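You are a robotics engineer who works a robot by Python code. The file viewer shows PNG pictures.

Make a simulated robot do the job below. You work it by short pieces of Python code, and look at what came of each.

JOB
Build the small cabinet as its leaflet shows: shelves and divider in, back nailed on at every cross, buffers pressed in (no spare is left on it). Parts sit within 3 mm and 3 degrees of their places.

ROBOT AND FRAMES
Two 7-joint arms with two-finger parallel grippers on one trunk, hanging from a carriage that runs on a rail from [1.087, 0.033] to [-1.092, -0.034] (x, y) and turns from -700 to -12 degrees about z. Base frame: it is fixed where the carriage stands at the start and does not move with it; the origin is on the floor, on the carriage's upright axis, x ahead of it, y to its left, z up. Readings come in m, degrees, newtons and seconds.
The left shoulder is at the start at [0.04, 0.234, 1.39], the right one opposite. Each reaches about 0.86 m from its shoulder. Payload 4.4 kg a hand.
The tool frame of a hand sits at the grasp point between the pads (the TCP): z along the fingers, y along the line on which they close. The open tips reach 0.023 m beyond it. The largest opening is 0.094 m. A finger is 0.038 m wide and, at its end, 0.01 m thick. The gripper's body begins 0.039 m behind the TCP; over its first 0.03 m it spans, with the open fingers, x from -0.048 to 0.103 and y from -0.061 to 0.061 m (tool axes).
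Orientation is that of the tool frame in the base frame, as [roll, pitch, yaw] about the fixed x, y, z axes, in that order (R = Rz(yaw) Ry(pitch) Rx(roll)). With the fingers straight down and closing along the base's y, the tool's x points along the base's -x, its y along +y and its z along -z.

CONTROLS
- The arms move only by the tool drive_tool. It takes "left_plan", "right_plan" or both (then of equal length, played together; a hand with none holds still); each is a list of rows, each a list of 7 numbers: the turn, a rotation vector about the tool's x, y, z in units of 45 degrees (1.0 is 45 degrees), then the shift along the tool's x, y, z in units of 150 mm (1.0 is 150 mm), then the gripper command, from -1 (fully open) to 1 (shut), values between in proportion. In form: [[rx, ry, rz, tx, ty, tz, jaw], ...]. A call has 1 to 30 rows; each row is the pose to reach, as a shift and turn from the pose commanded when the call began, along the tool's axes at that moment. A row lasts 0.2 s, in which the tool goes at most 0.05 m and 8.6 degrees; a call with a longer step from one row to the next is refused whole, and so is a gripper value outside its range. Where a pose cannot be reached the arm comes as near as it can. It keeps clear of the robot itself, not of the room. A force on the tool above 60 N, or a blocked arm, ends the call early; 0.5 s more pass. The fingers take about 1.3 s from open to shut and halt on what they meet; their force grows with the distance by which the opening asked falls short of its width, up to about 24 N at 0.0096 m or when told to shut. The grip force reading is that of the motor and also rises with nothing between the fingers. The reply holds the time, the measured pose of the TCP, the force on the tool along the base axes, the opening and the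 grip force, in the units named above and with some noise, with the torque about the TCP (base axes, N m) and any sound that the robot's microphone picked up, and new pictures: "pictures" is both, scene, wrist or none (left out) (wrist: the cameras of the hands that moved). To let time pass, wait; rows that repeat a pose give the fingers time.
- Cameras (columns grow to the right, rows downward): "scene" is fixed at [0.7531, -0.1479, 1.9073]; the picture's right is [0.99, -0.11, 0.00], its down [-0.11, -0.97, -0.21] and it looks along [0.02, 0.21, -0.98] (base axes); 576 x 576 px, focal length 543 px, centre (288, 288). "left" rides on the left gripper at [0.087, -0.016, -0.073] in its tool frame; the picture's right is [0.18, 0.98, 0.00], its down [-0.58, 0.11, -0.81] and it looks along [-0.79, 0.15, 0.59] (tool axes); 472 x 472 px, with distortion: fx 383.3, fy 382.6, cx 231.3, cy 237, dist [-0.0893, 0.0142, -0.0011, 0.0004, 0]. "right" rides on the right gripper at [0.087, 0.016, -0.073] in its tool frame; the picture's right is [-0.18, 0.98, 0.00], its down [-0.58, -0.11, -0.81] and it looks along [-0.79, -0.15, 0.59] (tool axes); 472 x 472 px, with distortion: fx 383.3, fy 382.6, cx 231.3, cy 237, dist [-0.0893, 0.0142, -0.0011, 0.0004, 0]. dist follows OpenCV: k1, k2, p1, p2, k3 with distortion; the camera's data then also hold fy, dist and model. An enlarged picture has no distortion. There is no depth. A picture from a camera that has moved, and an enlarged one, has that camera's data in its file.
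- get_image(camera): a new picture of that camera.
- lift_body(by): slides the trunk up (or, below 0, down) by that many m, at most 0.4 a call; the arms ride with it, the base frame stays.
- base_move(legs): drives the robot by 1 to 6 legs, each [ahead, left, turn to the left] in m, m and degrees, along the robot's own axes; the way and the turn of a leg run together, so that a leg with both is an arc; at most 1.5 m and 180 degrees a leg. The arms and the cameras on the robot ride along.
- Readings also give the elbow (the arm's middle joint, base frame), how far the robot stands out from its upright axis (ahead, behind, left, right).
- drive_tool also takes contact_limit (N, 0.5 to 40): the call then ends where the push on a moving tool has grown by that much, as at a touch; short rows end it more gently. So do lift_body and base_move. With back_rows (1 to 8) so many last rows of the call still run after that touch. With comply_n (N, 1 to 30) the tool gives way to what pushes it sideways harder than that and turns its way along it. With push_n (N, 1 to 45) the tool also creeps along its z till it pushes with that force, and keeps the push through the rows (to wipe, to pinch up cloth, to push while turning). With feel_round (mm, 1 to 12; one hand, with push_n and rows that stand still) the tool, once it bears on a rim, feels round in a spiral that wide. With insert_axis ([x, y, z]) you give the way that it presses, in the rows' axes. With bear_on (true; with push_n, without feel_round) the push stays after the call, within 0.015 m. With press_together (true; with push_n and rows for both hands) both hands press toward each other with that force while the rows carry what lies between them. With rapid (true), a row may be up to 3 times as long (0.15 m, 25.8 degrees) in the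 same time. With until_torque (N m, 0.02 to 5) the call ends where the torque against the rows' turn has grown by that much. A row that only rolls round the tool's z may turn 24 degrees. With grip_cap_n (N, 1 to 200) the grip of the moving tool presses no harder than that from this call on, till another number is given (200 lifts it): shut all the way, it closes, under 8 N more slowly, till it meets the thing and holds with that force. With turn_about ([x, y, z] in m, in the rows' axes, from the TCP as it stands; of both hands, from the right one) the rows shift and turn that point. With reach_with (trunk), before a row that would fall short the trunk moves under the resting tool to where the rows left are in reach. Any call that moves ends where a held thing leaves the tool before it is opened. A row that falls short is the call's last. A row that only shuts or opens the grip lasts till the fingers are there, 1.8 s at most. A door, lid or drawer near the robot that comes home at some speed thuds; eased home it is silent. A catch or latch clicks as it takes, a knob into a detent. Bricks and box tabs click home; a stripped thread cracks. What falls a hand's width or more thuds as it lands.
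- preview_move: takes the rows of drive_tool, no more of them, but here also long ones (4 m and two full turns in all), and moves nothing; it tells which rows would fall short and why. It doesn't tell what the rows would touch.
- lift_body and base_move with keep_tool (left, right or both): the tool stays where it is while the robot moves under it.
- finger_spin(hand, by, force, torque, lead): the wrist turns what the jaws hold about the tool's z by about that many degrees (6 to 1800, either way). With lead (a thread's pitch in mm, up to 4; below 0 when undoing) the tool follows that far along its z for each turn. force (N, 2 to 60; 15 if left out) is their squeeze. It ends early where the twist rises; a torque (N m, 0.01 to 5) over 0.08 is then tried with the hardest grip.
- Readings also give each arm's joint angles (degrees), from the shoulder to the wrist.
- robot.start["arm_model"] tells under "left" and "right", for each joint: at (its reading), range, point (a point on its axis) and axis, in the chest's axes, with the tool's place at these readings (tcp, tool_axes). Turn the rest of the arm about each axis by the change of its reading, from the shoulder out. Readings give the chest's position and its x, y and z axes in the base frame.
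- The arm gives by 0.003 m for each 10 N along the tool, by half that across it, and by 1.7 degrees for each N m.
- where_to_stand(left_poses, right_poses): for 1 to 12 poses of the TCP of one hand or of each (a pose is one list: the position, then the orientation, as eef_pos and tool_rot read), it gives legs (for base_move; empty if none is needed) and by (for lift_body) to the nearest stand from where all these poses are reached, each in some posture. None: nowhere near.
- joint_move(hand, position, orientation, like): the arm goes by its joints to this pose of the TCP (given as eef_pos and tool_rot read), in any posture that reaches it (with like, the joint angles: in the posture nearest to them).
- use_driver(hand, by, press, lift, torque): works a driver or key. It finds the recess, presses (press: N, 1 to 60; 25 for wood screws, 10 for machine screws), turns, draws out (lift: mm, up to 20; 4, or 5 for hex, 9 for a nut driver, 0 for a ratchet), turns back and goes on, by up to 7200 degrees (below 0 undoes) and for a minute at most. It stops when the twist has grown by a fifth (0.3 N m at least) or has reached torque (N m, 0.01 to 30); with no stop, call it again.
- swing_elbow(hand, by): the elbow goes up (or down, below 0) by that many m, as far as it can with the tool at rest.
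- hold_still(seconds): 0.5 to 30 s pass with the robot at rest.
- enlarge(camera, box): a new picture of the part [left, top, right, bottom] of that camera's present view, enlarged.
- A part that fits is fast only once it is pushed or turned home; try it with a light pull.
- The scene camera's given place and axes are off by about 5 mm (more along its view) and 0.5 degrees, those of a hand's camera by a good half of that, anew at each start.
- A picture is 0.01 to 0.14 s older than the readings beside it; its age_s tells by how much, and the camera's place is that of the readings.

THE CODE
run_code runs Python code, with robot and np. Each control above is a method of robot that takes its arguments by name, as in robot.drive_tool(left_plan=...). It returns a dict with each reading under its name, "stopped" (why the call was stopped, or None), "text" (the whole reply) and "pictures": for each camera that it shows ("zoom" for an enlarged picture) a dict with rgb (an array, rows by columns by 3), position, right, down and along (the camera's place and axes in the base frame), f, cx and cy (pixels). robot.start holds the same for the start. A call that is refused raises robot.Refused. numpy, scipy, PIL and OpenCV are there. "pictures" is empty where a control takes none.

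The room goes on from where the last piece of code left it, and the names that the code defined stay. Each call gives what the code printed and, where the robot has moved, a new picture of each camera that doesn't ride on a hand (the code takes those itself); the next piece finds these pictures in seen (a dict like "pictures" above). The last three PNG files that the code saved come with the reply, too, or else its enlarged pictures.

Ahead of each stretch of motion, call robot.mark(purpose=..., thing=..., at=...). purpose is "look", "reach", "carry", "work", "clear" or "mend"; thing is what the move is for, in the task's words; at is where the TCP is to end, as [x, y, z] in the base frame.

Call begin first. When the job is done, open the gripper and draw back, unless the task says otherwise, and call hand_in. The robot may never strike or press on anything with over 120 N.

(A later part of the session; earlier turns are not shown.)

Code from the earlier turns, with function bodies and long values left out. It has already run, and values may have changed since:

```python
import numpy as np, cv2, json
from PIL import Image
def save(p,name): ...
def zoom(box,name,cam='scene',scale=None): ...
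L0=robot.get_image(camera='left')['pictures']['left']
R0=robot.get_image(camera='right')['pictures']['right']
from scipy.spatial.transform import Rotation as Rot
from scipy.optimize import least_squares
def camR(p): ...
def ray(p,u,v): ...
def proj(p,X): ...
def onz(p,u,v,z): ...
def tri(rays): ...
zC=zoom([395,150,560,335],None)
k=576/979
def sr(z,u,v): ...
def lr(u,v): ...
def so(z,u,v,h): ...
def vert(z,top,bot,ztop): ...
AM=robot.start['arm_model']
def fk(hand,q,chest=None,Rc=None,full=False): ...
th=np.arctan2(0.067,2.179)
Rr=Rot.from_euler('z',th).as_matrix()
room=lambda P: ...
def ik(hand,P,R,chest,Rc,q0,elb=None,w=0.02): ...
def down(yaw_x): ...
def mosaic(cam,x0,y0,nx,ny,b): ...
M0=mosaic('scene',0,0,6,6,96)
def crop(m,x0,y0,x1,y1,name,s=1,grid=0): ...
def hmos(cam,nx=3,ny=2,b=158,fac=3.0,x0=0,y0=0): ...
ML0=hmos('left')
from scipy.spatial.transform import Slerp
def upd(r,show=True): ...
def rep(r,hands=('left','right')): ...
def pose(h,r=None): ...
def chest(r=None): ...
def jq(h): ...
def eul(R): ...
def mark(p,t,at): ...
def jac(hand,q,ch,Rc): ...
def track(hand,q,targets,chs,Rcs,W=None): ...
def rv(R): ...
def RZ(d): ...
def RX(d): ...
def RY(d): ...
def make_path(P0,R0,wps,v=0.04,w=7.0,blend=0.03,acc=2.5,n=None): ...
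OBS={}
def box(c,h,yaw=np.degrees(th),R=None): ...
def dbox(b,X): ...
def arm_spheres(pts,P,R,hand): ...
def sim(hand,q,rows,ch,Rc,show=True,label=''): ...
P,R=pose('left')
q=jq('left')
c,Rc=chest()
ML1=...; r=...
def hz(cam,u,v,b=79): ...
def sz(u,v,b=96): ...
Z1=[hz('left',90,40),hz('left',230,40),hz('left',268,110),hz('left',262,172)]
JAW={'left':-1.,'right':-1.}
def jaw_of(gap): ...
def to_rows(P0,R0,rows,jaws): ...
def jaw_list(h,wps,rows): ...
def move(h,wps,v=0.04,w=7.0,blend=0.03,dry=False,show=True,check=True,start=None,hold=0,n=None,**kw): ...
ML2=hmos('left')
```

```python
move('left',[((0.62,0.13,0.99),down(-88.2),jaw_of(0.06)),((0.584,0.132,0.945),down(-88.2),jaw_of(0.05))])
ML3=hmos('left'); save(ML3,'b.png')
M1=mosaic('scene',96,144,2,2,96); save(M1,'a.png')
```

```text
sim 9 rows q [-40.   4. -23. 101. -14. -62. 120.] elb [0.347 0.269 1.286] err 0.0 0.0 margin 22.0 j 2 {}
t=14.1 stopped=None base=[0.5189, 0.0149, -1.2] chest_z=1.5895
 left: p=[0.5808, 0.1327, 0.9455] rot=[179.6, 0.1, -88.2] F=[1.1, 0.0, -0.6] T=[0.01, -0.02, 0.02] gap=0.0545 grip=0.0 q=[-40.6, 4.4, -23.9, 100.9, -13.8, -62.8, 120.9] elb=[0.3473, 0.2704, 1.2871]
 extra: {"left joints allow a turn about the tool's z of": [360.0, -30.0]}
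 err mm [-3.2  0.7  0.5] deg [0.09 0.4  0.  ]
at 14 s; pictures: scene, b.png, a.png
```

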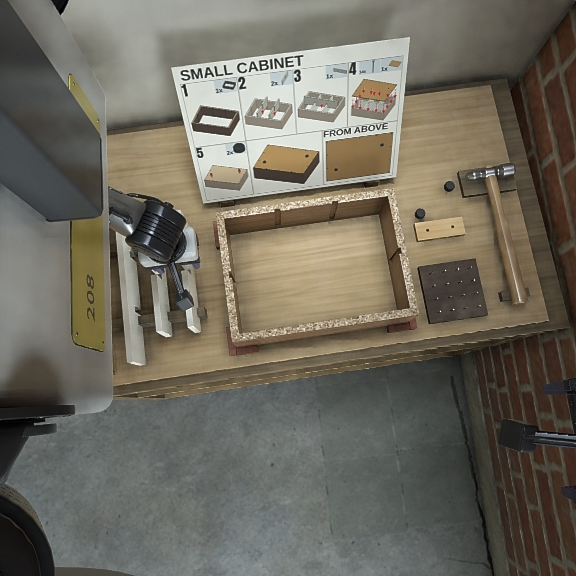

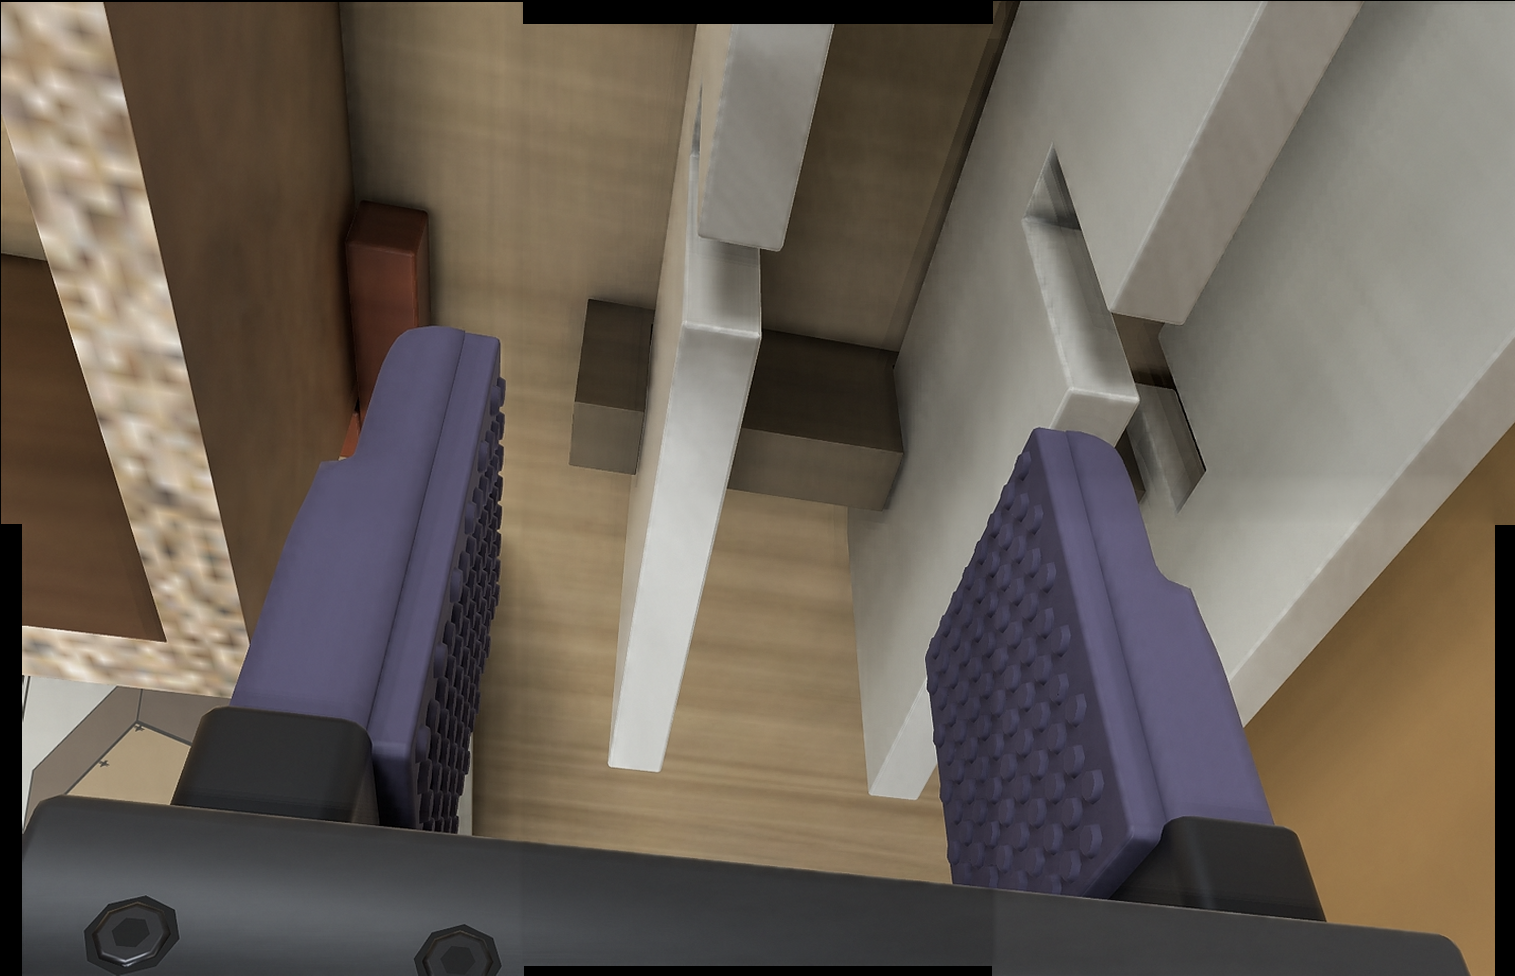

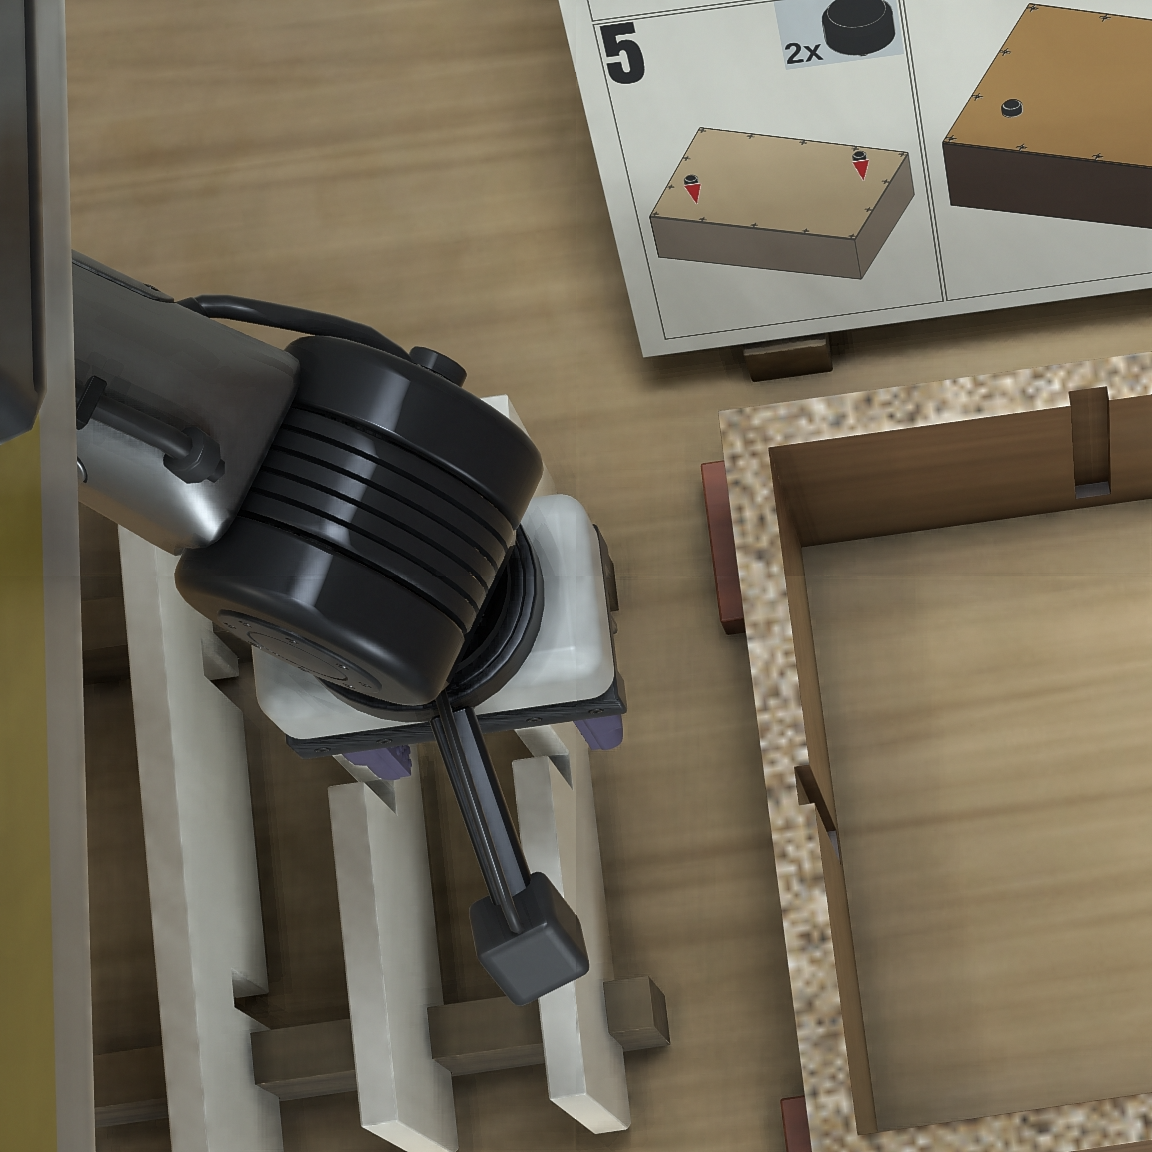

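```python
from scipy.ndimage import map_coordinates, gaussian_filter1d
MOUNT={}
for h,p in (('left',L0),('right',R0)):
    P,R=pose(h,robot.start); MOUNT[h]=(R.T@(p['position']-P),R.T@camR(p)); print(MOUNT[h])
def toolof(p):
    t_,Rm=MOUNT[p['cam']]; R=camR(p)@Rm.T; return p['position']-R@t_,R
print(toolof(ML3)[0],eul(toolof(ML3)[1]),toolof(ML2)[0],toolof(ML1)[0])
PAR={}; SIG={}
def par(n,v,s):
    PAR[n]=np.atleast_1d(np.array(v,float)); SIG[n]=(PAR[n].copy(),np.broadcast_to(np.array(s,float),PAR[n].shape).copy())
d2=np.pi/180
par('scene',[0]*6,[.5*d2]*3+[.005,.005,.01])
for h in ('left','right'): par(h,[0]*6,[.3*d2]*3+[.003]*3)
par('car',[0.836,0.1125,0.877,th],[.05,.05,.05,.1]); par('card',[0.1805,0.1305,0.015,0.107,0.0587,0.0063,0.005,0.095],[.01]*8)
par('s1',[0.584,0.1327,0.874,th,0],[.05,.05,.05,.1,.03]); par('s2',[0.5237,0.1308,0.874,th,0],[.05,.05,.05,.1,.03]); par('dv',[0.458,0.1287,0.874,th,0],[.05,.05,.05,.1,.03])
par('bd',[0.1188,0.169,0.0057,0.095,0.007],[.01]*5)
def cor(p,pr=None):
    pr=pr or PAR; q=dict(p); R=camR(p); c=pr[p['cam']]; pos=p['position']+R@c[3:]; R=R@Rot.from_rotvec(c[:3]).as_matrix()
    if p.get('id') in pr:
        c=pr[p['id']]; pos=pos+R@c[3:]; R=R@Rot.from_rotvec(c[:3]).as_matrix()
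    q['position']=pos; q['right'],q['down'],q['along']=R.T; return q
def geom(pr,objs):
    E={}; B=[]
    if 'car' in objs:
        x,y,z,yw=pr['car']; a,b,t_,H,g,gw,gd,gh=pr['card']; R=Rot.from_euler('z',yw).as_matrix(); O=np.array([x,y,z]); ai,bi=a-t_,b-t_
        def e(n,A,Bb): E['c'+n]=(O+R@np.array(A),O+R@np.array(Bb))
        for s in (-1,1):
            e(f'oy{s}',(-a,s*b,0),(a,s*b,0)); e(f'ox{s}',(s*a,-b,0),(s*a,b,0))
            for i,(x0,x1) in enumerate([(-ai,-g-gw),(-g+gw,g-gw),(g+gw,ai)]): e(f'iy{s}{i}',(x0,s*bi,0),(x1,s*bi,0))
            for i,(y0,y1) in enumerate([(-bi,-gw),(gw,bi)]): e(f'ix{s}{i}',(s*ai,y0,0),(s*ai,y1,0))
            e(f'by{s}',(-ai,s*bi,-H),(ai,s*bi,-H)); e(f'bx{s}',(s*ai,-bi,-H),(s*ai,bi,-H))
            for s2 in (-1,1):
                e(f'v{s}{s2}',(s*a,s2*b,0),(s*a,s2*b,-H+0.025))
                e(f'gb{s}{s2}',(s2*g-gw,s*(bi+gd),0),(s2*g+gw,s*(bi+gd),0))
                e(f'gf{s}{s2}',(s2*g-gw,s*bi,-gh),(s2*g+gw,s*bi,-gh))
                for s3 in (-1,1): e(f'gs{s}{s2}{s3}',(s2*g+s3*gw,s*bi,0),(s2*g+s3*gw,s*(bi+gd),0))
                e(f'hs{s}{s2}',(s*ai,s2*gw,0),(s*(ai+gd),s2*gw,0))
            e(f'hb{s}',(s*(ai+gd),-gw,0),(s*(ai+gd),gw,0))
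            B.append((O+R@[0,s*(b-t_/2),-H/2],R,np.array([a,t_/2,H/2]))); B.append((O+R@[s*(a-t_/2),0,-H/2],R,np.array([t_/2,b,H/2])))
    for n in ('s1','s2','dv','s1i','s2i','dvi'):
        if n not in objs: continue
        x,y,z,yw,ln=pr[n]; ls,ld,t_,H,sw=pr['bd']; l=ld if n[0]=='d' else ls
        R=Rot.from_euler('yz',[ln,yw]).as_matrix(); O=np.array([x,y,z])
        def e(m,A,Bb): E[n+m]=(O+R@np.array(A),O+R@np.array(Bb))
        for s in (-1,1):
            e(f'end{s}',(-t_,s*l,0),(t_,s*l,0))
            if n[0]!='d': e(f'slot{s}',(-t_,s*sw,0),(t_,s*sw,0))
            for s2 in (-1,1):
                e(f'top{s}{s2}',(s*t_,s2*sw,0),(s*t_,s2*l,0)); e(f'v{s}{s2}',(s*t_,s2*l,0),(s*t_,s2*l,-H+0.02))
        B.append((O+R@[0,0,-H/2],R,np.array([t_,l,H/2])))
    return E,B
def hidden(o,X,B):
    hid=np.zeros(len(X),bool)
    for c,R,h in B:
        oo=(o-c)@R; d=(X-o)@R; hh=h-0.0004
        with np.errstate(divide='ignore',invalid='ignore'): t0=(-hh-oo)/d; t1=(hh-oo)/d
        tn=np.minimum(t0,t1).max(1); tf=np.maximum(t0,t1).min(1); hid|=(tn<tf)&(tn<0.999)&(tf>0)
    return hid
def grip_mask(p):
    im=p['rgb'].astype(int); m=(im.sum(2)==0)
    if p['cam']!='scene':
        pu=(im[...,2]>im[...,1]+7)&(im[...,0]>im[...,1]-2)&(im[...,2]>im[...,0]-2)&(im.max(2)<190)
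        m|=cv2.morphologyEx(pu.astype(np.uint8),cv2.MORPH_OPEN,np.ones((7,7)))>0
        yy,xx=np.mgrid[:im.shape[0],:im.shape[1]]; sg=1 if p['cam']=='left' else -1
        m|=((yy-p['cy'])/p['f']>0.075+sg*0.098*(xx-p['cx'])/p['f'])
    for poly in p.get('hide',[]): 
        mm=np.zeros(m.shape,np.uint8); cv2.fillPoly(mm,[np.int32(poly)],1); m|=mm>0
    return cv2.dilate(m.astype(np.uint8),np.ones((17,17)))>0
def find_edges(p,E,B,search,step=14,thr=7,skip=()):
    q=cor(p); 
    if 'f32' not in p: p['f32']=p['rgb'].astype(np.float32); p['mask']=grip_mask(p)
    im=p['f32']; Hh,W=im.shape[:2]; out=[]
    for n,(A,Bb) in E.items():
        if any(n.startswith(s) for s in skip): continue
        if min((A-q['position'])@q['along'],(Bb-q['position'])@q['along'])<0.02: 
            dA,dB=(A-q['position'])@q['along'],(Bb-q['position'])@q['along']
            if max(dA,dB)<0.04: continue
            Mid=A+(Bb-A)*(0.03-dA)/(dB-dA); A,Bb=(Mid,Bb) if dA<dB else (A,Mid)
        ab=proj(q,[A,Bb]); Lp=np.linalg.norm(ab[1]-ab[0])
        if Lp<9: continue
        N=int(np.clip(Lp/step,3,40)); mg=min(0.3,5/Lp); X=A+np.linspace(mg,1-mg,N)[:,None]*(Bb-A); uv=proj(q,X)
        ok=(uv[:,0]>8)&(uv[:,0]<W-8)&(uv[:,1]>8)&(uv[:,1]<Hh-8)
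        if not ok.any(): continue
        ok[ok]&=~p['mask'][uv[ok,1].astype(int),uv[ok,0].astype(int)]
        if not n.startswith(('cg','ch')): ok&=~hidden(q['position'],X,B)
        elif n.startswith('cgf'): ok&=~hidden(q['position'],X,B)
        else: ok&=~hidden(q['position'],X+[0,0,0.0005],B)
        if ok.sum()<2: continue
        uv=uv[ok]; tg=(ab[1]-ab[0])/Lp; nr=np.array([-tg[1],tg[0]]); ss=np.arange(-search-2,search+2.01,.5); ts=np.linspace(-1,1,5)*min(4,Lp/6)
        G=uv[:,None,None,:]+ss[None,:,None,None]*nr+ts[None,None,:,None]*tg
        prof=np.stack([map_coordinates(im[...,c],[G[...,1],G[...,0]],order=1,mode='nearest') for c in range(3)],-1).mean(2)
        g=np.linalg.norm(gaussian_filter1d(prof,1.6,axis=1,order=1),axis=2)*2; g[:,:3]=0; g[:,-3:]=0
        i=g.argmax(1); r_=np.arange(len(i)); gm=g[r_,i]; gl,gr=g[r_,i-1],g[r_,np.minimum(i+1,g.shape[1]-1)]
        off=ss[i]+0.25*(gl-gr)/np.minimum(gl-2*gm+gr,-1e-6); good=(gm>thr)&(gl>0)&(gr>0)
        if good.sum()<2: continue
        sp=(uv-ab[0])@tg; best=None; idx=np.where(good)[0]
        for a_ in idx[::max(1,len(idx)//8)]:
            for b_ in idx[::-max(1,len(idx)//8)]:
                if b_<=a_: continue
                sl=(off[b_]-off[a_])/(sp[b_]-sp[a_]+1e-9)
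                if abs(sl)>0.08: continue
                inl=good&(np.abs(off-off[a_]-sl*(sp-sp[a_]))<0.8)
                if best is None or inl.sum()>best.sum(): best=inl
        if best is None or best.sum()<max(2,0.4*len(uv)): continue
        out.append((n,uv[best]+off[best,None]*nr))
    return out
def line_res(q,Rq,A,Bb,uv):
    nn=Rq.T@np.cross(A-q['position'],Bb-q['position']); nn=nn/np.hypot(nn[0],nn[1])
    return (uv[:,0]-q['cx'])*nn[0]+(uv[:,1]-q['cy'])*nn[1]+q['f']*nn[2]
def solve(views,free,pts=(),fs=1.0,geomf=None):
    geomf=geomf or geom
    sl={};i=0
    for n in free: sl[n]=slice(i,i+len(PAR[n])); i+=len(PAR[n])
    x0=np.concatenate([PAR[n] for n in free]); mu=np.concatenate([SIG[n][0] for n in free]); sg=np.concatenate([SIG[n][1] for n in free])
    allo=set(o for p in views for o in p.get('objs',()))
    def f(x,raw=False):
        pr=dict(PAR); pr.update({n:x[sl[n]] for n in free}); res=[]; E,_=geomf(pr,allo); rr=[]
        for p in views:
            q=cor(p,pr); Rq=np.array([q['right'],q['down'],q['along']]).T; r1=[]
            for n,uv in p.get('obs',()):
                d=line_res(q,Rq,*E[n],uv); r1.append(d); res.append(np.sign(d)*np.sqrt(2*fs*(np.sqrt(fs*fs+d*d)-fs))/0.6/np.sqrt(max(1,len(uv)/3)))
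            rr.append(np.concatenate(r1) if r1 else np.zeros(1))
        for tr in pts:
            qs=[cor(p,pr) for p,uv in tr]; X,_=tri([ray(q,*uv) for q,(p,uv) in zip(qs,tr)])
            res.append(np.concatenate([proj(q,X)[0]-uv for q,(p,uv) in zip(qs,tr)])/0.7)
        if raw: return rr
        return np.concatenate(res+[(x-mu)/sg])
    s=least_squares(f,x0,x_scale=np.minimum(sg,0.002),max_nfev=25)
    for n in free: PAR[n]=s.x[sl[n]]
    C=np.sqrt(np.diag(np.linalg.inv(s.jac.T@s.jac)))
    return {n:C[sl[n]] for n in free},[(len(r_),round(float(np.median(np.abs(r_))),2),round(float(np.sqrt(np.mean(r_**2))),2)) for r_ in f(s.x,True)]
def overlay(p,name,boxx=None,s=1,geomf=None):
    q=cor(p); im=p['rgb'].copy(); E,B=(geomf or geom)(PAR,p['objs'])
    for n,(A,Bb) in E.items():
        X=A+np.linspace(0,1,60)[:,None]*(Bb-A); X=X[((X-q['position'])@q['along']>0.02)&~hidden(q['position'],X,B)]
        if len(X):
            for u,v in proj(q,X):
                if 0<=u<im.shape[1]-1 and 0<=v<im.shape[0]-1: im[int(u+.5),int(v+.5)]=(255,0,0)
    for n,uv in p.get('obs',()):
        for u,v in uv: cv2.circle(im,(int(u+.5),int(v+.5)),2,(0,255,0),1)
    crop(im,*(boxx or (0,0,im.shape[1],im.shape[0])),name,s)
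VIEWS=[M0,ML0,ML2,ML3]
for i,p in enumerate(VIEWS+[ML1]):
    p['objs']=('car','s1','s2','dv')
    if p['cam']!='scene': p['id']=f'v{i}'; par(p['id'],[0]*6,[.04*d2]*3+[.0002]*3)
ML3['hide']=[[(170,700),(380,700),(380,850),(170,850)],[(1100,810),(1330,810),(1330,950),(1100,950)]]
# coarse start from hand-picked corners
def car_pt(pr,i):
    x,y,z,yw=pr['car']; a,b,t_,H,g,gw,gd,gh=pr['card']; ai,bi=a-t_,b-t_
    return np.array([x,y,z])+Rot.from_euler('z',yw).apply({'FL':(-a,b,0),'iFL':(-ai,bi,0),'iFR':(ai,bi,0),'iNR':(ai,-bi,0),'iNL':(-ai,-bi,0),'bFL':(-ai,bi,-H),'bFR':(ai,bi,-H),'g1':(-g-gw,bi+gd,0),'g2':(g+gw,bi+gd,0),'gl':(-ai-gd,-gw,0)}[i])
def bd_pt(pr,n,sx,sy):
    x,y,z,yw,ln=pr[n]; ls,ld,t_,H,sw=pr['bd']; l=ld if n=='dv' else ls
    return np.array([x,y,z])+Rot.from_euler('z',yw).apply((sx*t_,np.sign(sy)*(l if abs(sy)==1 else sw),0))
HP=[(M0,'iFL',(1345,1312)),(M0,'iFR',(2329,1176)),(M0,'iNR',(2461,1849)),(M0,'iNL',(1434,1998)),(M0,'bFL',(1379,1411)),(M0,'bFR',(2273,1287)),(M0,'g1',(1645,1255)),(M0,'g2',(2028,1203)),(M0,'gl',(1375,1669)),(M0,'FL',(1295,1276)),
 (ML0,'FL',(754,529)),(ML0,'iFL',(706,555)),(ML0,'bFR',(643,809)),(ML2,'bFR',(101,253)),(ML2,'bFL',(1097,318)),(ML2,'g1',(810,532)),(ML2,'g2',(346,507)),(ML2,'gl',(1407,85)),(ML3,'iFL',(165,641)),
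 (M0,('s1',-1,1),(1049,1263)),(M0,('s1',1,-1),(1162,1958)),(M0,('s2',-1,1),(868,1288)),(M0,('s2',1,-1),(973,1985)),(M0,('dv',-1,1),(676,1172)),(M0,('dv',1,-1),(799,2170)),(M0,('dv',-1,-1),(762,2175)),
 (ML0,('s1',-1,1),(858,321)),(ML0,('s1',1,-1),(37,240)),(ML0,('s2',-1,1),(911,117)),(ML3,('s1',-1,1),(660,772)),(ML3,('s1',1,1),(608,767)),(ML3,('s2',1,1),(869,795)),(ML3,('s1',-1,.5),(760,335)),(ML3,('s2',-1,.5),(1138,400)),(ML2,('s1',1,1),(1385,617))]
free=['scene','left','car','card','s1','s2','dv','bd']
def f0(x):
    pr=dict(PAR); i=0
    for n in free: pr[n]=x[i:i+len(PAR[n])]; i+=len(PAR[n])
    return np.concatenate([(proj(cor(p,pr),car_pt(pr,w) if isinstance(w,str) else bd_pt(pr,*w))[0]-uv)/1.5 for p,w,uv in HP]+[(pr[n]-SIG[n][0])/SIG[n][1] for n in free]+[(pr['dv'][2:3]-pr['s1'][2:3])*1e4])
s=least_squares(f0,np.concatenate([PAR[n] for n in free]),x_scale=0.002); i=0
for n in free: PAR[n]=s.x[i:i+len(PAR[n])]; i+=len(PAR[n]); print(n,PAR[n])
print((s.fun[:2*len(HP)]*1.5).reshape(-1,2).round(1).tolist())
```

```text
(array([ 0.0876, -0.0163, -0.0722]), array([[ 0.1829, -0.5821, -0.7923],
       [ 0.9831,  0.1102,  0.146 ],
       [ 0.0024, -0.8056,  0.5925]]))
(array([ 0.0875,  0.0166, -0.0734]), array([[-0.1835, -0.5825, -0.7919],
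       [ 0.983 , -0.1084, -0.148 ],
       [ 0.0004, -0.8056,  0.5925]]))
[0.5807 0.1315 0.9494] [179.5046683180282, 0.33255417549243715, -88.0089210874548] [0.8007 0.0999 1.0513] [0.9967 0.2026 1.1122]
scene [-0.0003  0.0042  0.0022 -0.0038 -0.0014  0.008 ]
left [-0.0011  0.0004 -0.0044  0.0012  0.     -0.001 ]
car [0.8366 0.1125 0.8792 0.033 ]
card [0.1794 0.1294 0.015  0.1082 0.0582 0.0061 0.0052 0.095 ]
s1 [0.5812 0.1339 0.8728 0.0341 0.    ]
s2 [0.5217 0.1318 0.8732 0.0344 0.    ]
dv [ 0.4619  0.1299  0.8728  0.0334 -0.    ]
bd [0.1179 0.168  0.0057 0.095  0.0059]
[[0.4, 0.4], [-0.2, 0.4], [-0.4, -0.2], [-0.0, 0.2], [-0.3, 0.5], [1.1, -0.3], [-0.5, 0.7], [1.1, -0.4], [-0.1, -0.7], [-0.3, -0.2], [-0.1, 0.6], [0.0, 0.6], [0.8, 0.2], [-0.1, 0.2], [-1.4, -0.3], [-0.0, -0.2], [1.4, -0.4], [0.4, -0.2], [0.4, 0.3], [-1.1, 0.7], [-0.7, -1.0], [0.2, 0.5], [0.8, -0.5], [0.0, -0.0], [-0.2, -0.2], [0.2, 0.2], [0.2, 0.3], [-1.2, -0.2], [0.7, -0.0], [-0.1, -0.3], [0.8, -0.8], [-0.9, 0.1], [-1.3, 0.3], [1.0, -0.1], [-0.4, 0.4]]
at 14 s; pictures: none, as the robot has not moved
```

```python
for i in range(3):
    r=upd(robot.hold_still(seconds=0.5),False); p=robot.get_image(camera='left')['pictures']['left']; p['cam']='left'
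    P,R=pose('left'); Pf,Rf=fk('left',jq('left'),*chest())
    print(r['time_s'],P,r['left_tool_rot'],'cam->',toolof(p)[0],np.round(eul(toolof(p)[1]),2),'mount',R.T@(p['position']-P),'fk',Pf,np.round(eul(Rf),2),r['chest position'],r['left_finger_gap'])
print(ML3['position'],p['position'],ML3['along'],p['along'])
ML3b=hmos('left')
a=cv2.cvtColor(ML3['rgb'],cv2.COLOR_RGB2GRAY).astype(np.float32); b=cv2.cvtColor(ML3b['rgb'],cv2.COLOR_RGB2GRAY).astype(np.float32)
print(cv2.phaseCorrelate(a[150:500,550:900],b[150:500,550:900]),ML3b['position'])
```

```text
14.6 [0.5809 0.1327 0.9454] [179.6, 0.1, -88.2] cam-> [0.5807 0.1315 0.9493] [179.52   0.34 -88.  ] mount [ 0.089  -0.0165 -0.0758] fk [0.5815 0.1323 0.9466] [179.63   0.28 -88.13] [0.5224, 0.0164, 1.5895] 0.0505
15.1 [0.5809 0.1327 0.9454] [179.6, 0.1, -88.2] cam-> [0.5807 0.1315 0.9494] [179.52   0.34 -88.  ] mount [ 0.089  -0.0165 -0.0759] fk [0.5815 0.1323 0.9466] [179.63   0.28 -88.13] [0.5224, 0.0164, 1.5895] 0.0505
15.6 [0.5809 0.1327 0.9454] [179.6, 0.1, -88.2] cam-> [0.5807 0.1315 0.9494] [179.52   0.34 -88.  ] mount [ 0.089  -0.0165 -0.0759] fk [0.5815 0.1323 0.9466] [179.63   0.28 -88.13] [0.5224, 0.0164, 1.5895] 0.0505
[0.6007 0.0441 1.021 ] [0.6007 0.0441 1.021 ] [-0.1787  0.79   -0.5866] [-0.1786  0.79   -0.5865]
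((0.21439628223333784, 0.0031428988950210623), 0.9355800939489294) [0.6007 0.0441 1.021 ]
at 16 s; pictures: scene, 129_zoom.png, 130_zoom.png, 131_zoom.png
```

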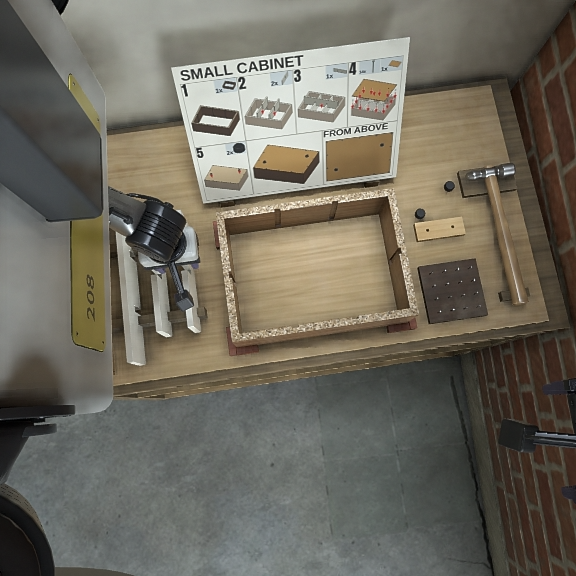

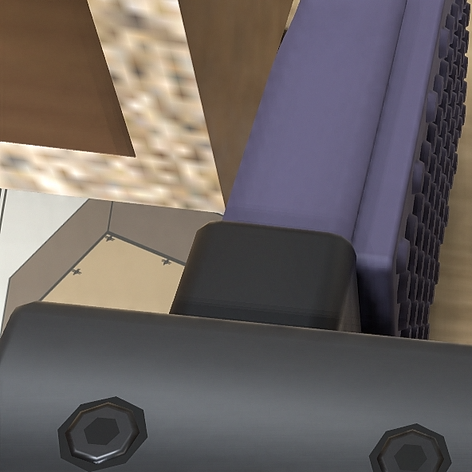

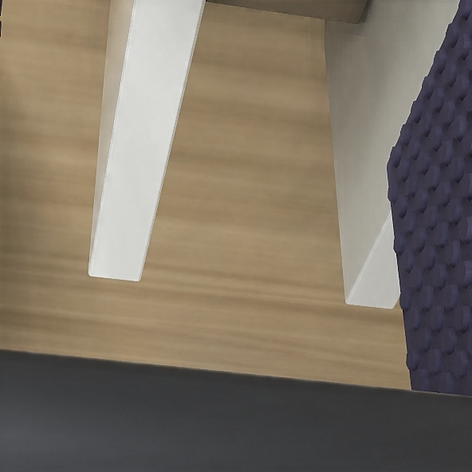

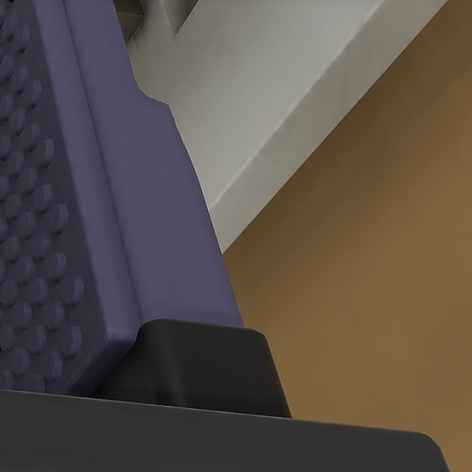

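```python
def nopic(): Image.new('RGB',(8,8)).save('z.png')
RD={'ML0':([0.47,0.1969,1.1107],[179.9,0.0,-179.9]),'ML1':([0.9951,0.2026,1.1099],[180.0,0.0,178.7]),'ML2':([0.8007,0.0997,1.0498],[-179.8,-0.1,-95.1]),'ML3':([0.5809,0.1327,0.9454],[179.6,0.1,-88.2])}
for n,(P,e) in RD.items():
    p=globals()[n]; p['tcp']=(np.array(P),Rot.from_euler('xyz',e,degrees=True).as_matrix()); p['given']=(p['position'].copy(),camR(p))
def use(p,mode):
    if mode=='cam': pos,R=p['given']
    else: t_,Rm=MOUNT[p['cam']]; pos=p['tcp'][0]+p['tcp'][1]@t_; R=p['tcp'][1]@Rm
    p['position']=pos; p['right'],p['down'],p['along']=R.T
def blob(p,u,v,r,bright=True):
    x0,y0=int(u-r),int(v-r); g=p['rgb'][y0:y0+2*r+1,x0:x0+2*r+1].astype(float).mean(2)
    if not bright: g=-g
    m=g>(g.max()+np.median(g))/2; n_,lab,st,ce=cv2.connectedComponentsWithStats(m.astype(np.uint8)); i=1+st[1:,4].argmax()
    return ce[i]+[x0,y0]
# nail heads in the scene mosaic (from the 185 px enlargement) and in ML1
def c2m(u,v):
    return np.array([(u*k-zC['cx'])/zC['f']*M0['f']+M0['cx'],(v*k-zC['cy'])/zC['f']*M0['f']+M0['cy']])
NS=[[(250,647),(319,636),(388,627),(457,617)],[(264,715),(334,706),(403,695),(473,685)],[(278,785),(349,775),(418,765),(488,754)],[(293,855),(363,844),(433,833),(504,824)]]
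NSm=[[blob(M0,*c2m(*uv),10) for uv in row] for row in NS]
N1={(0,0):(322,62),(0,1):(335,153),(0,2):(346,234),(0,3):(358,307),(1,0):(228,49),(1,1):(246,143),(1,2):(265,225),(2,0):(133,36),(2,1):(156,131),(2,2):(179,213),(3,0):(37,23),(3,1):(68,118),(3,2):(95,202),(3,3):(119,278)}
TR=[[(M0,NSm[i][j]),(ML1,blob(ML1,*uv,10))] for (i,j),uv in N1.items()]
TR+=[[(M0,c2m(408,352)),(ML1,np.array([669.,342]))],[(M0,c2m(428,445)),(ML1,np.array([568.,330]))],[(M0,c2m(479,573)),(ML1,np.array([423.,332]))]]
TR+=[[(M0,np.array([280+939,1100+120.])),(ML0,np.array([908.,343]))]]
base={n:v.copy() for n,v in PAR.items()}
ids=[p['id'] for p in VIEWS[1:]+[ML1]]
for it,se in enumerate((5,3)):
    for p in VIEWS: E,B=geom(PAR,p['objs']); p['obs']=find_edges(p,E,B,se)
    for n in ids: SIG[n]=(np.zeros(6),np.array([.3*d2]*3+[.003]*3))
    sd,st=solve(VIEWS,free+ids,TR[::2]); print(st)
keep={n:v.copy() for n,v in PAR.items()}
for mode in ('cam','tcp'):
    for p in VIEWS[1:]+[ML1]: use(p,mode)
    for n in ids: PAR[n]=np.zeros(6)
    sd,st=solve(VIEWS,free,TR[::2]); print(mode,st,[tri([ray(cor(p),*uv) for p,uv in tr])[1][0] for tr in TR[::3]])
    for n in free: print('  ',n,PAR[n])
overlay(ML3,'a.png')
```

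```text
[(912, 0.15, 0.27), (391, 0.24, 0.4), (252, 0.09, 0.25), (247, 0.42, 1.05)]
[(920, 0.15, 0.29), (398, 0.25, 0.44), (245, 0.09, 0.22), (248, 0.45, 0.91)]
cam [(920, 0.38, 0.52), (398, 0.5, 0.74), (245, 0.25, 0.46), (248, 0.86, 1.45)] [0.7, 0.5, 0.4, 0.3, 0.1, 0.3]
   scene [-0.0007  0.0094  0.0016 -0.0083 -0.0009  0.0032]
   left [-0.0032 -0.0004 -0.0063  0.0013 -0.0011 -0.0023]
   car [0.8377 0.1118 0.8786 0.0342]
   card [0.1802 0.13   0.0148 0.1094 0.0582 0.0065 0.0051 0.0969]
   s1 [ 0.5812  0.1334  0.8715  0.0325 -0.0095]
   s2 [ 0.5212  0.1312  0.8717  0.0328 -0.0077]
   dv [ 0.4615  0.129   0.8726  0.0331 -0.0035]
   bd [0.1184 0.1684 0.0058 0.095  0.0066]
tcp [(920, 0.33, 0.49), (398, 0.55, 0.86), (245, 0.45, 0.85), (248, 1.68, 2.54)] [0.1, 0.0, 0.1, 0.3, 0.6, 0.3]
   scene [ 0.0001  0.0067  0.0028 -0.0053 -0.0004  0.009 ]
   left [ 0.003   0.0056 -0.0038 -0.0005  0.0006 -0.0008]
   car [0.8377 0.1127 0.8762 0.0331]
   card [0.1798 0.1298 0.0147 0.1097 0.058  0.0065 0.005  0.0972]
   s1 [ 0.5821  0.1341  0.8696  0.033  -0.0047]
   s2 [ 0.5224  0.1323  0.8691  0.0325 -0.0018]
   dv [ 0.462   0.1308  0.8683  0.0326 -0.0019]
   bd [0.1183 0.1683 0.0058 0.095  0.0066]
Traceback (most recent call last):
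  File "code20", line 36, in <module>
    overlay(ML3,'a.png')
    ~~~~~~~^^^^^^^^^^^^^
  File "code18", line 139, in overlay
    if 0<=u<im.shape[1]-1 and 0<=v<im.shape[0]-1: im[int(u+.5),int(v+.5)]=(255,0,0)
                                                  ~~^^^^^^^^^^^^^^^^^^^^^
IndexError: index 1183 is out of bounds for axis 0 with size 976
at 16 s; pictures: none, as the robot has not moved
```

```python
def overlay(p,name,boxx=None,s=1,geomf=None):
    q=cor(p); im=p['rgb'].copy(); E,B=(geomf or geom)(PAR,p['objs'])
    for n,(A,Bb) in E.items():
        X=A+np.linspace(0,1,60)[:,None]*(Bb-A); X=X[((X-q['position'])@q['along']>0.02)&~hidden(q['position'],X,B)]
        if len(X):
            for u,v in proj(q,X):
                if 0<=u<im.shape[1]-1 and 0<=v<im.shape[0]-1: im[int(v+.5),int(u+.5)]=(255,0,0)
    for n,uv in p.get('obs',()):
        for u,v in uv: cv2.circle(im,(int(u+.5),int(v+.5)),2,(0,255,0),1)
    crop(im,*(boxx or (0,0,im.shape[1],im.shape[0])),name,s)
def snap(h,**kw):
    p=hmos(h,**kw); p['tcp']=pose(h); p['given']=(p['position'].copy(),camR(p)); return p
def grip(h,j,n=2,**kw):
    r=upd(robot.drive_tool(**{h+'_plan':[[0,0,0,0,0,0,j]]*n},**kw),False); JAW[h]=j; rep(r,[h]); return r
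Rg=down(-88.12)
mark('reach','shelf',[0.582,0.134,0.866])
move('left',[((0.582,0.134,0.90),Rg,jaw_of(0.04)),((0.582,0.134,0.866),Rg,jaw_of(0.03))],v=0.03)
ML4=snap('left'); ML4['objs']=('car','s1','s2','dv'); use(ML4,'tcp'); overlay(ML4,'a.png'); print(toolof(ML4)[0],ML4['given'][0]-ML4['position'])
```

```text
sim 6 rows q [-33.   3. -23.  81. -13. -50. 123.] elb [0.388 0.259 1.26 ] err 0.0 0.0 margin 26.0 j 2 {'carcass': (0.035, 'body')}
t=17.5 stopped=None base=[0.5189, 0.0149, -1.2] chest_z=1.5893
 left: p=[0.5838, 0.1333, 0.8655] rot=[-179.6, 0.0, -88.0] F=[-0.4, 0.1, -0.4] T=[-0.01, 0.01, 0.0] gap=0.0341 grip=0.1 q=[-32.9, 2.4, -23.0, 81.2, -13.9, -50.3, 123.0] elb=[0.3893, 0.2565, 1.2623]
 extra: {"left joints allow a turn about the tool's z of": [360.0, -40.0]}
 err mm [ 1.8 -0.7 -0.5] deg [ 0.01 -0.4   0.12]
[0.5838 0.1333 0.8655] [ 0.0011 -0.0004  0.0024]
at 18 s; pictures: scene, a.png
```

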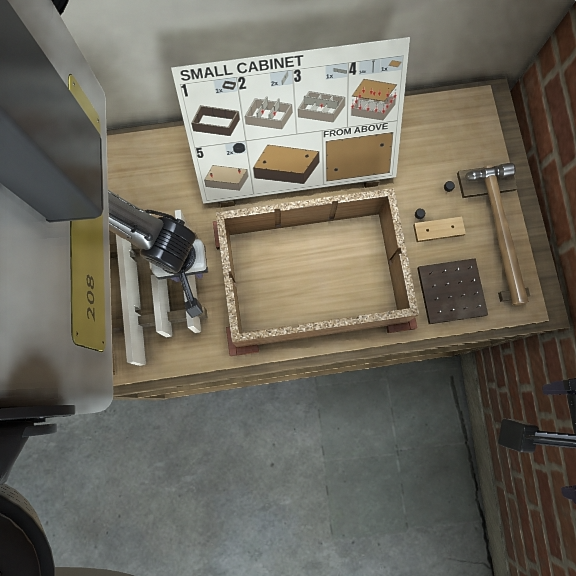

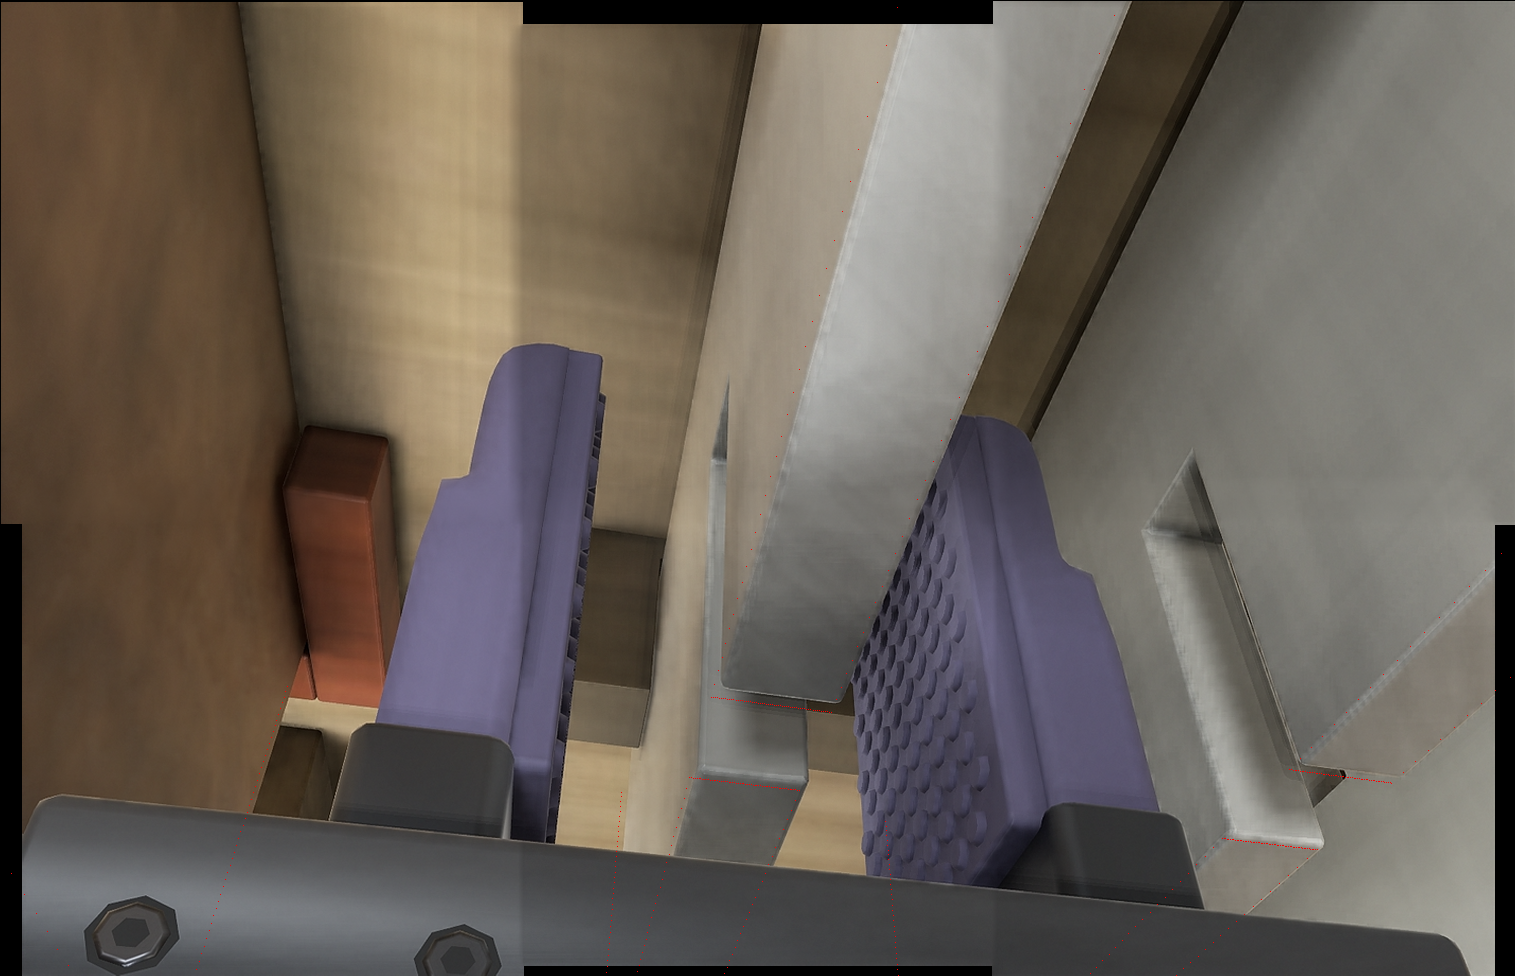

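```python
move('left',[((0.5818,0.134,0.866),Rg,0.85)],n=3,check=False,show=False)
r=grip('left',1.0,1)
ML5=snap('left'); ML5['objs']=('car','s1','s2','dv'); use(ML5,'tcp'); overlay(ML5,'a.png'); print(ML5['given'][0]-ML5['position'])
M2=mosaic('scene',96,240,2,1,96); M2['objs']=('car','s1','s2','dv'); overlay(M2,'b.png')
```

```text
t=19.2 stopped=None base=[0.5189, 0.0149, -1.2] chest_z=1.5893
 left: p=[0.5815, 0.1328, 0.868] rot=[179.7, 0.1, -88.1] F=[-1.2, 0.1, -0.1] T=[-0.1, 0.02, -0.04] gap=0.0115 grip=24.1 q=[-33.0, 2.5, -23.0, 81.4, -13.4, -50.7, 122.6] elb=[0.3842, 0.2591, 1.2595]
 extra: {'left_mean force': [0.02, -0.2, -0.13], 'right_mean force': [0.07, 0.08, 0.05], "left joints allow a turn about the tool's z of": [360.0, -40.0]}
[0.001  0.0016 0.0012]
at 19 s; pictures: scene, a.png, b.png
```

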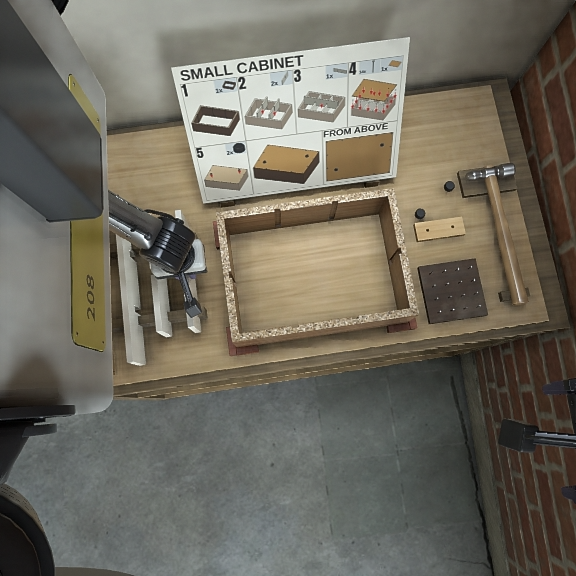

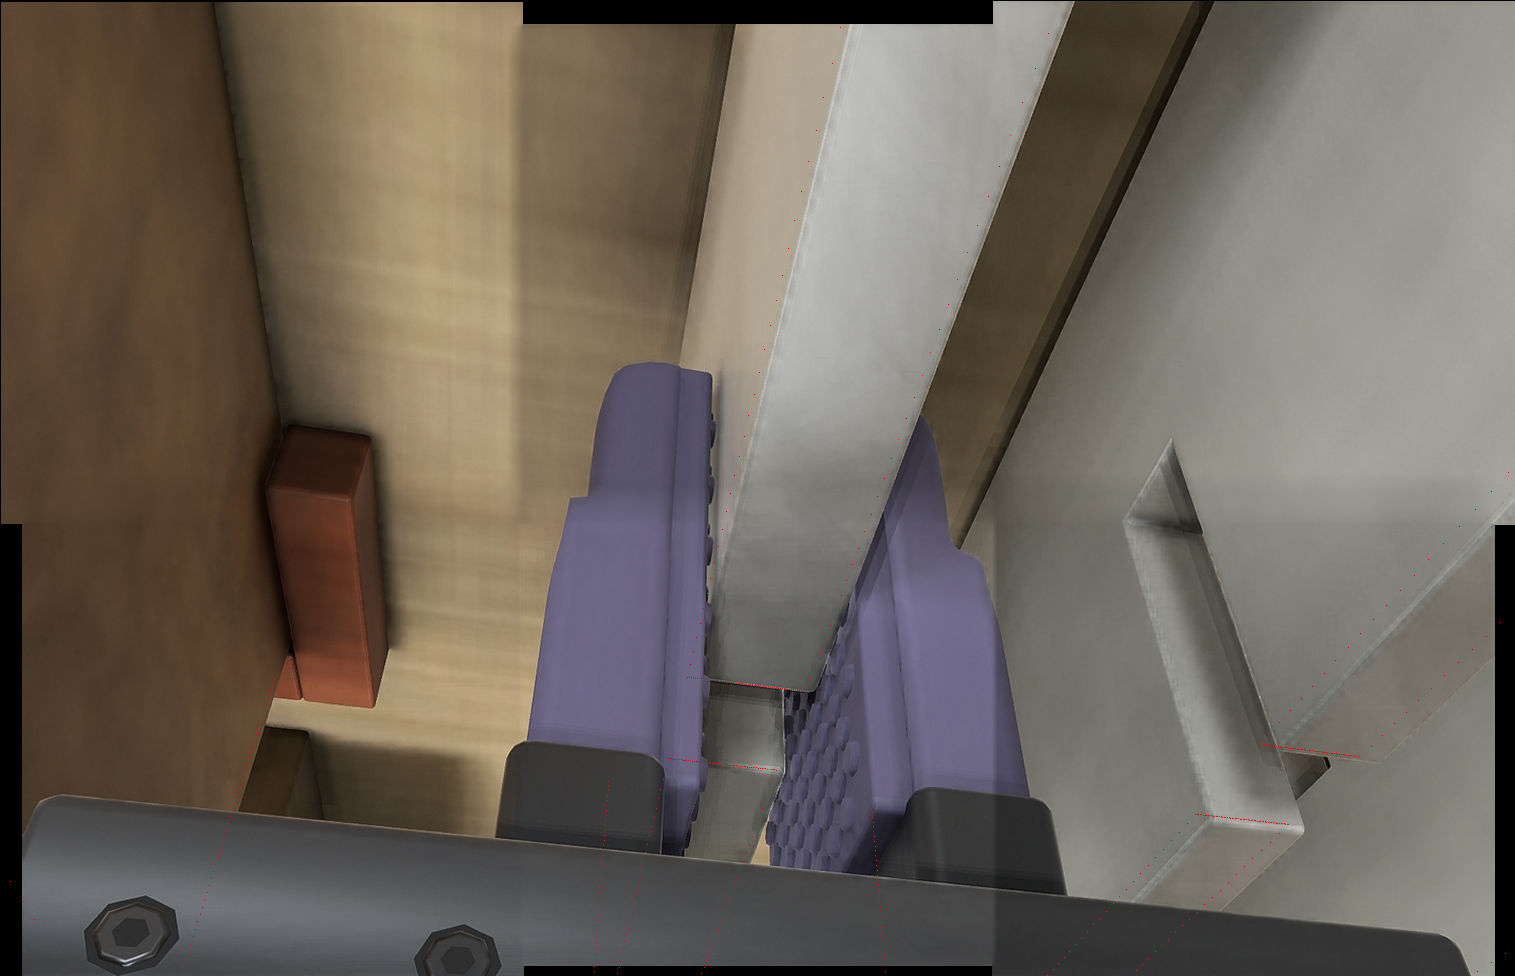

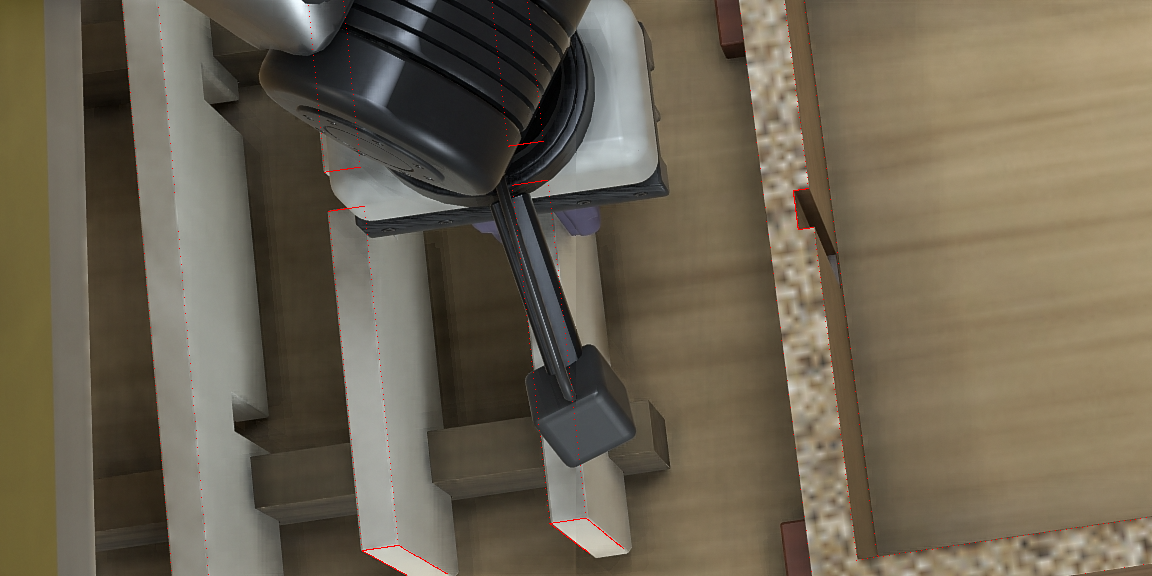

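```python
for i,p in ((5,ML4),(6,ML5)): p['id']=f'v{i}'; par(p['id'],[0]*6,[.3*d2]*3+[.003]*3)
ML4['hide']=[[(330,715),(520,715),(520,850),(330,850)],[(990,790),(1210,790),(1210,950),(990,950)]]
ML5['hide']=[[(490,735),(670,735),(670,870),(490,870)],[(850,780),(1070,780),(1070,950),(850,950)]]
ML5['objs']=('car','s2','dv','s1')
HV=[ML0,ML2,ML3,ML4,ML5]
for p in HV+[ML1]: use(p,'cam')
sd,st=solve(VIEWS,free,TR[::2])
overlay(ML4,'a.png'); 
for se in (14,5,3):
    for p in (ML4,ML5): E,B=geom(PAR,p['objs']); p['obs']=find_edges(p,E,B,se,skip=('s1',) if p is ML5 else ())
    sd,st=solve([ML4,ML5],['v5','v6']); print(st,PAR['v5'],PAR['v6'])
ids=[p['id'] for p in HV+[ML1]]
for mode in ('tcp','cam'):
    for p in HV+[ML1]: use(p,mode)
    for n in ids: SIG[n]=(np.zeros(6),np.array([.15*d2]*3+[.001]*3))
    sd,st=solve([M0]+HV,free+ids,TR[::2]); print(mode,st)
    for n in ['scene','left']+ids: print('  ',n,np.degrees(PAR[n][:3]).round(2),(PAR[n][3:]*1000).round(1))
    for n in ('car','card','s1','s2','bd'): print('  ',n,PAR[n])
overlay(ML5,'b.png')
```

```text
[(67, 0.82, 1.44), (38, 1.14, 1.74)] [ 0.0032  0.003   0.0013 -0.0002  0.0015  0.0005] [ 0.0039  0.0004 -0.0043  0.0005  0.001  -0.0002]
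[(77, 0.76, 1.58), (40, 0.71, 1.35)] [ 0.0025  0.0029  0.0015 -0.0002  0.0014  0.0005] [-0.0027 -0.001   0.0013  0.0007  0.      0.    ]
[(73, 0.5, 0.97), (37, 0.66, 1.13)] [-0.0011  0.0023  0.0032 -0.0002  0.001   0.0006] [ 0.0043  0.0024 -0.0011  0.0001  0.0009 -0.0002]
tcp [(920, 0.15, 0.3), (398, 0.22, 0.44), (245, 0.09, 0.21), (248, 0.4, 0.92), (73, 0.42, 0.64), (37, 0.42, 1.02)]
   scene [0.03 0.39 0.23] [-5.6  2.1  5.1]
   left [-0.08  0.18 -0.3 ] [ 0.5 -1.  -2.4]
   v1 [ 0.13 -0.2   0.05] [0.3 0.1 0.1]
   v2 [0.13 0.09 0.17] [-0.4 -0.3  0.1]
   v3 [-0.21  0.13 -0.13] [ 0.7 -0.1 -1.4]
   v5 [-0.16 -0.1   0.04] [-0.   0.5 -0. ]
   v6 [ 0.08 -0.02 -0.03] [-0.5 -0.2  1.1]
   v4 [ 0.01  0.16 -0.17] [-0.  -0.1 -0.1]
   car [0.8376 0.1107 0.876  0.0317]
   card [0.1803 0.1303 0.0149 0.1098 0.0582 0.0065 0.005  0.0973]
   s1 [ 0.5811  0.1327  0.8691  0.0321 -0.0028]
   s2 [ 0.521   0.1308  0.8689  0.0325 -0.0054]
   bd [0.1188 0.1688 0.0058 0.095  0.0067]
cam [(920, 0.15, 0.29), (398, 0.24, 0.44), (245, 0.1, 0.21), (248, 0.4, 0.92), (73, 0.41, 0.63), (37, 0.54, 1.02)]
   scene [0.03 0.39 0.18] [-4.9  1.3  4.2]
   left [ 0.01  0.14 -0.35] [ 0.4 -0.9 -2.1]
   v1 [ 0.03 -0.13  0.07] [ 0.2  1.7 -0.4]
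   v2 [-0.02 -0.06  0.11] [-0.6 -0.2 -0.1]
   v3 [-0.05  0.02 -0.03] [-0.1 -0.8  0.6]
   v5 [-0.08 -0.02 -0.04] [0.3 0.3 0.6]
   v6 [ 0.03  0.07 -0.04] [ 0.2 -0.5 -0.4]
   v4 [ 0.1   0.16 -0.16] [ 0.  -0.5 -0.4]
   car [0.8381 0.111  0.8778 0.0325]
   card [0.1802 0.1302 0.0149 0.1097 0.0581 0.0065 0.005  0.0973]
   s1 [ 0.5819  0.1328  0.8709  0.0329 -0.003 ]
   s2 [ 0.5217  0.1308  0.8707  0.0333 -0.0056]
   bd [0.1187 0.1686 0.0058 0.095  0.0067]
at 19 s; pictures: a.png, b.png
```

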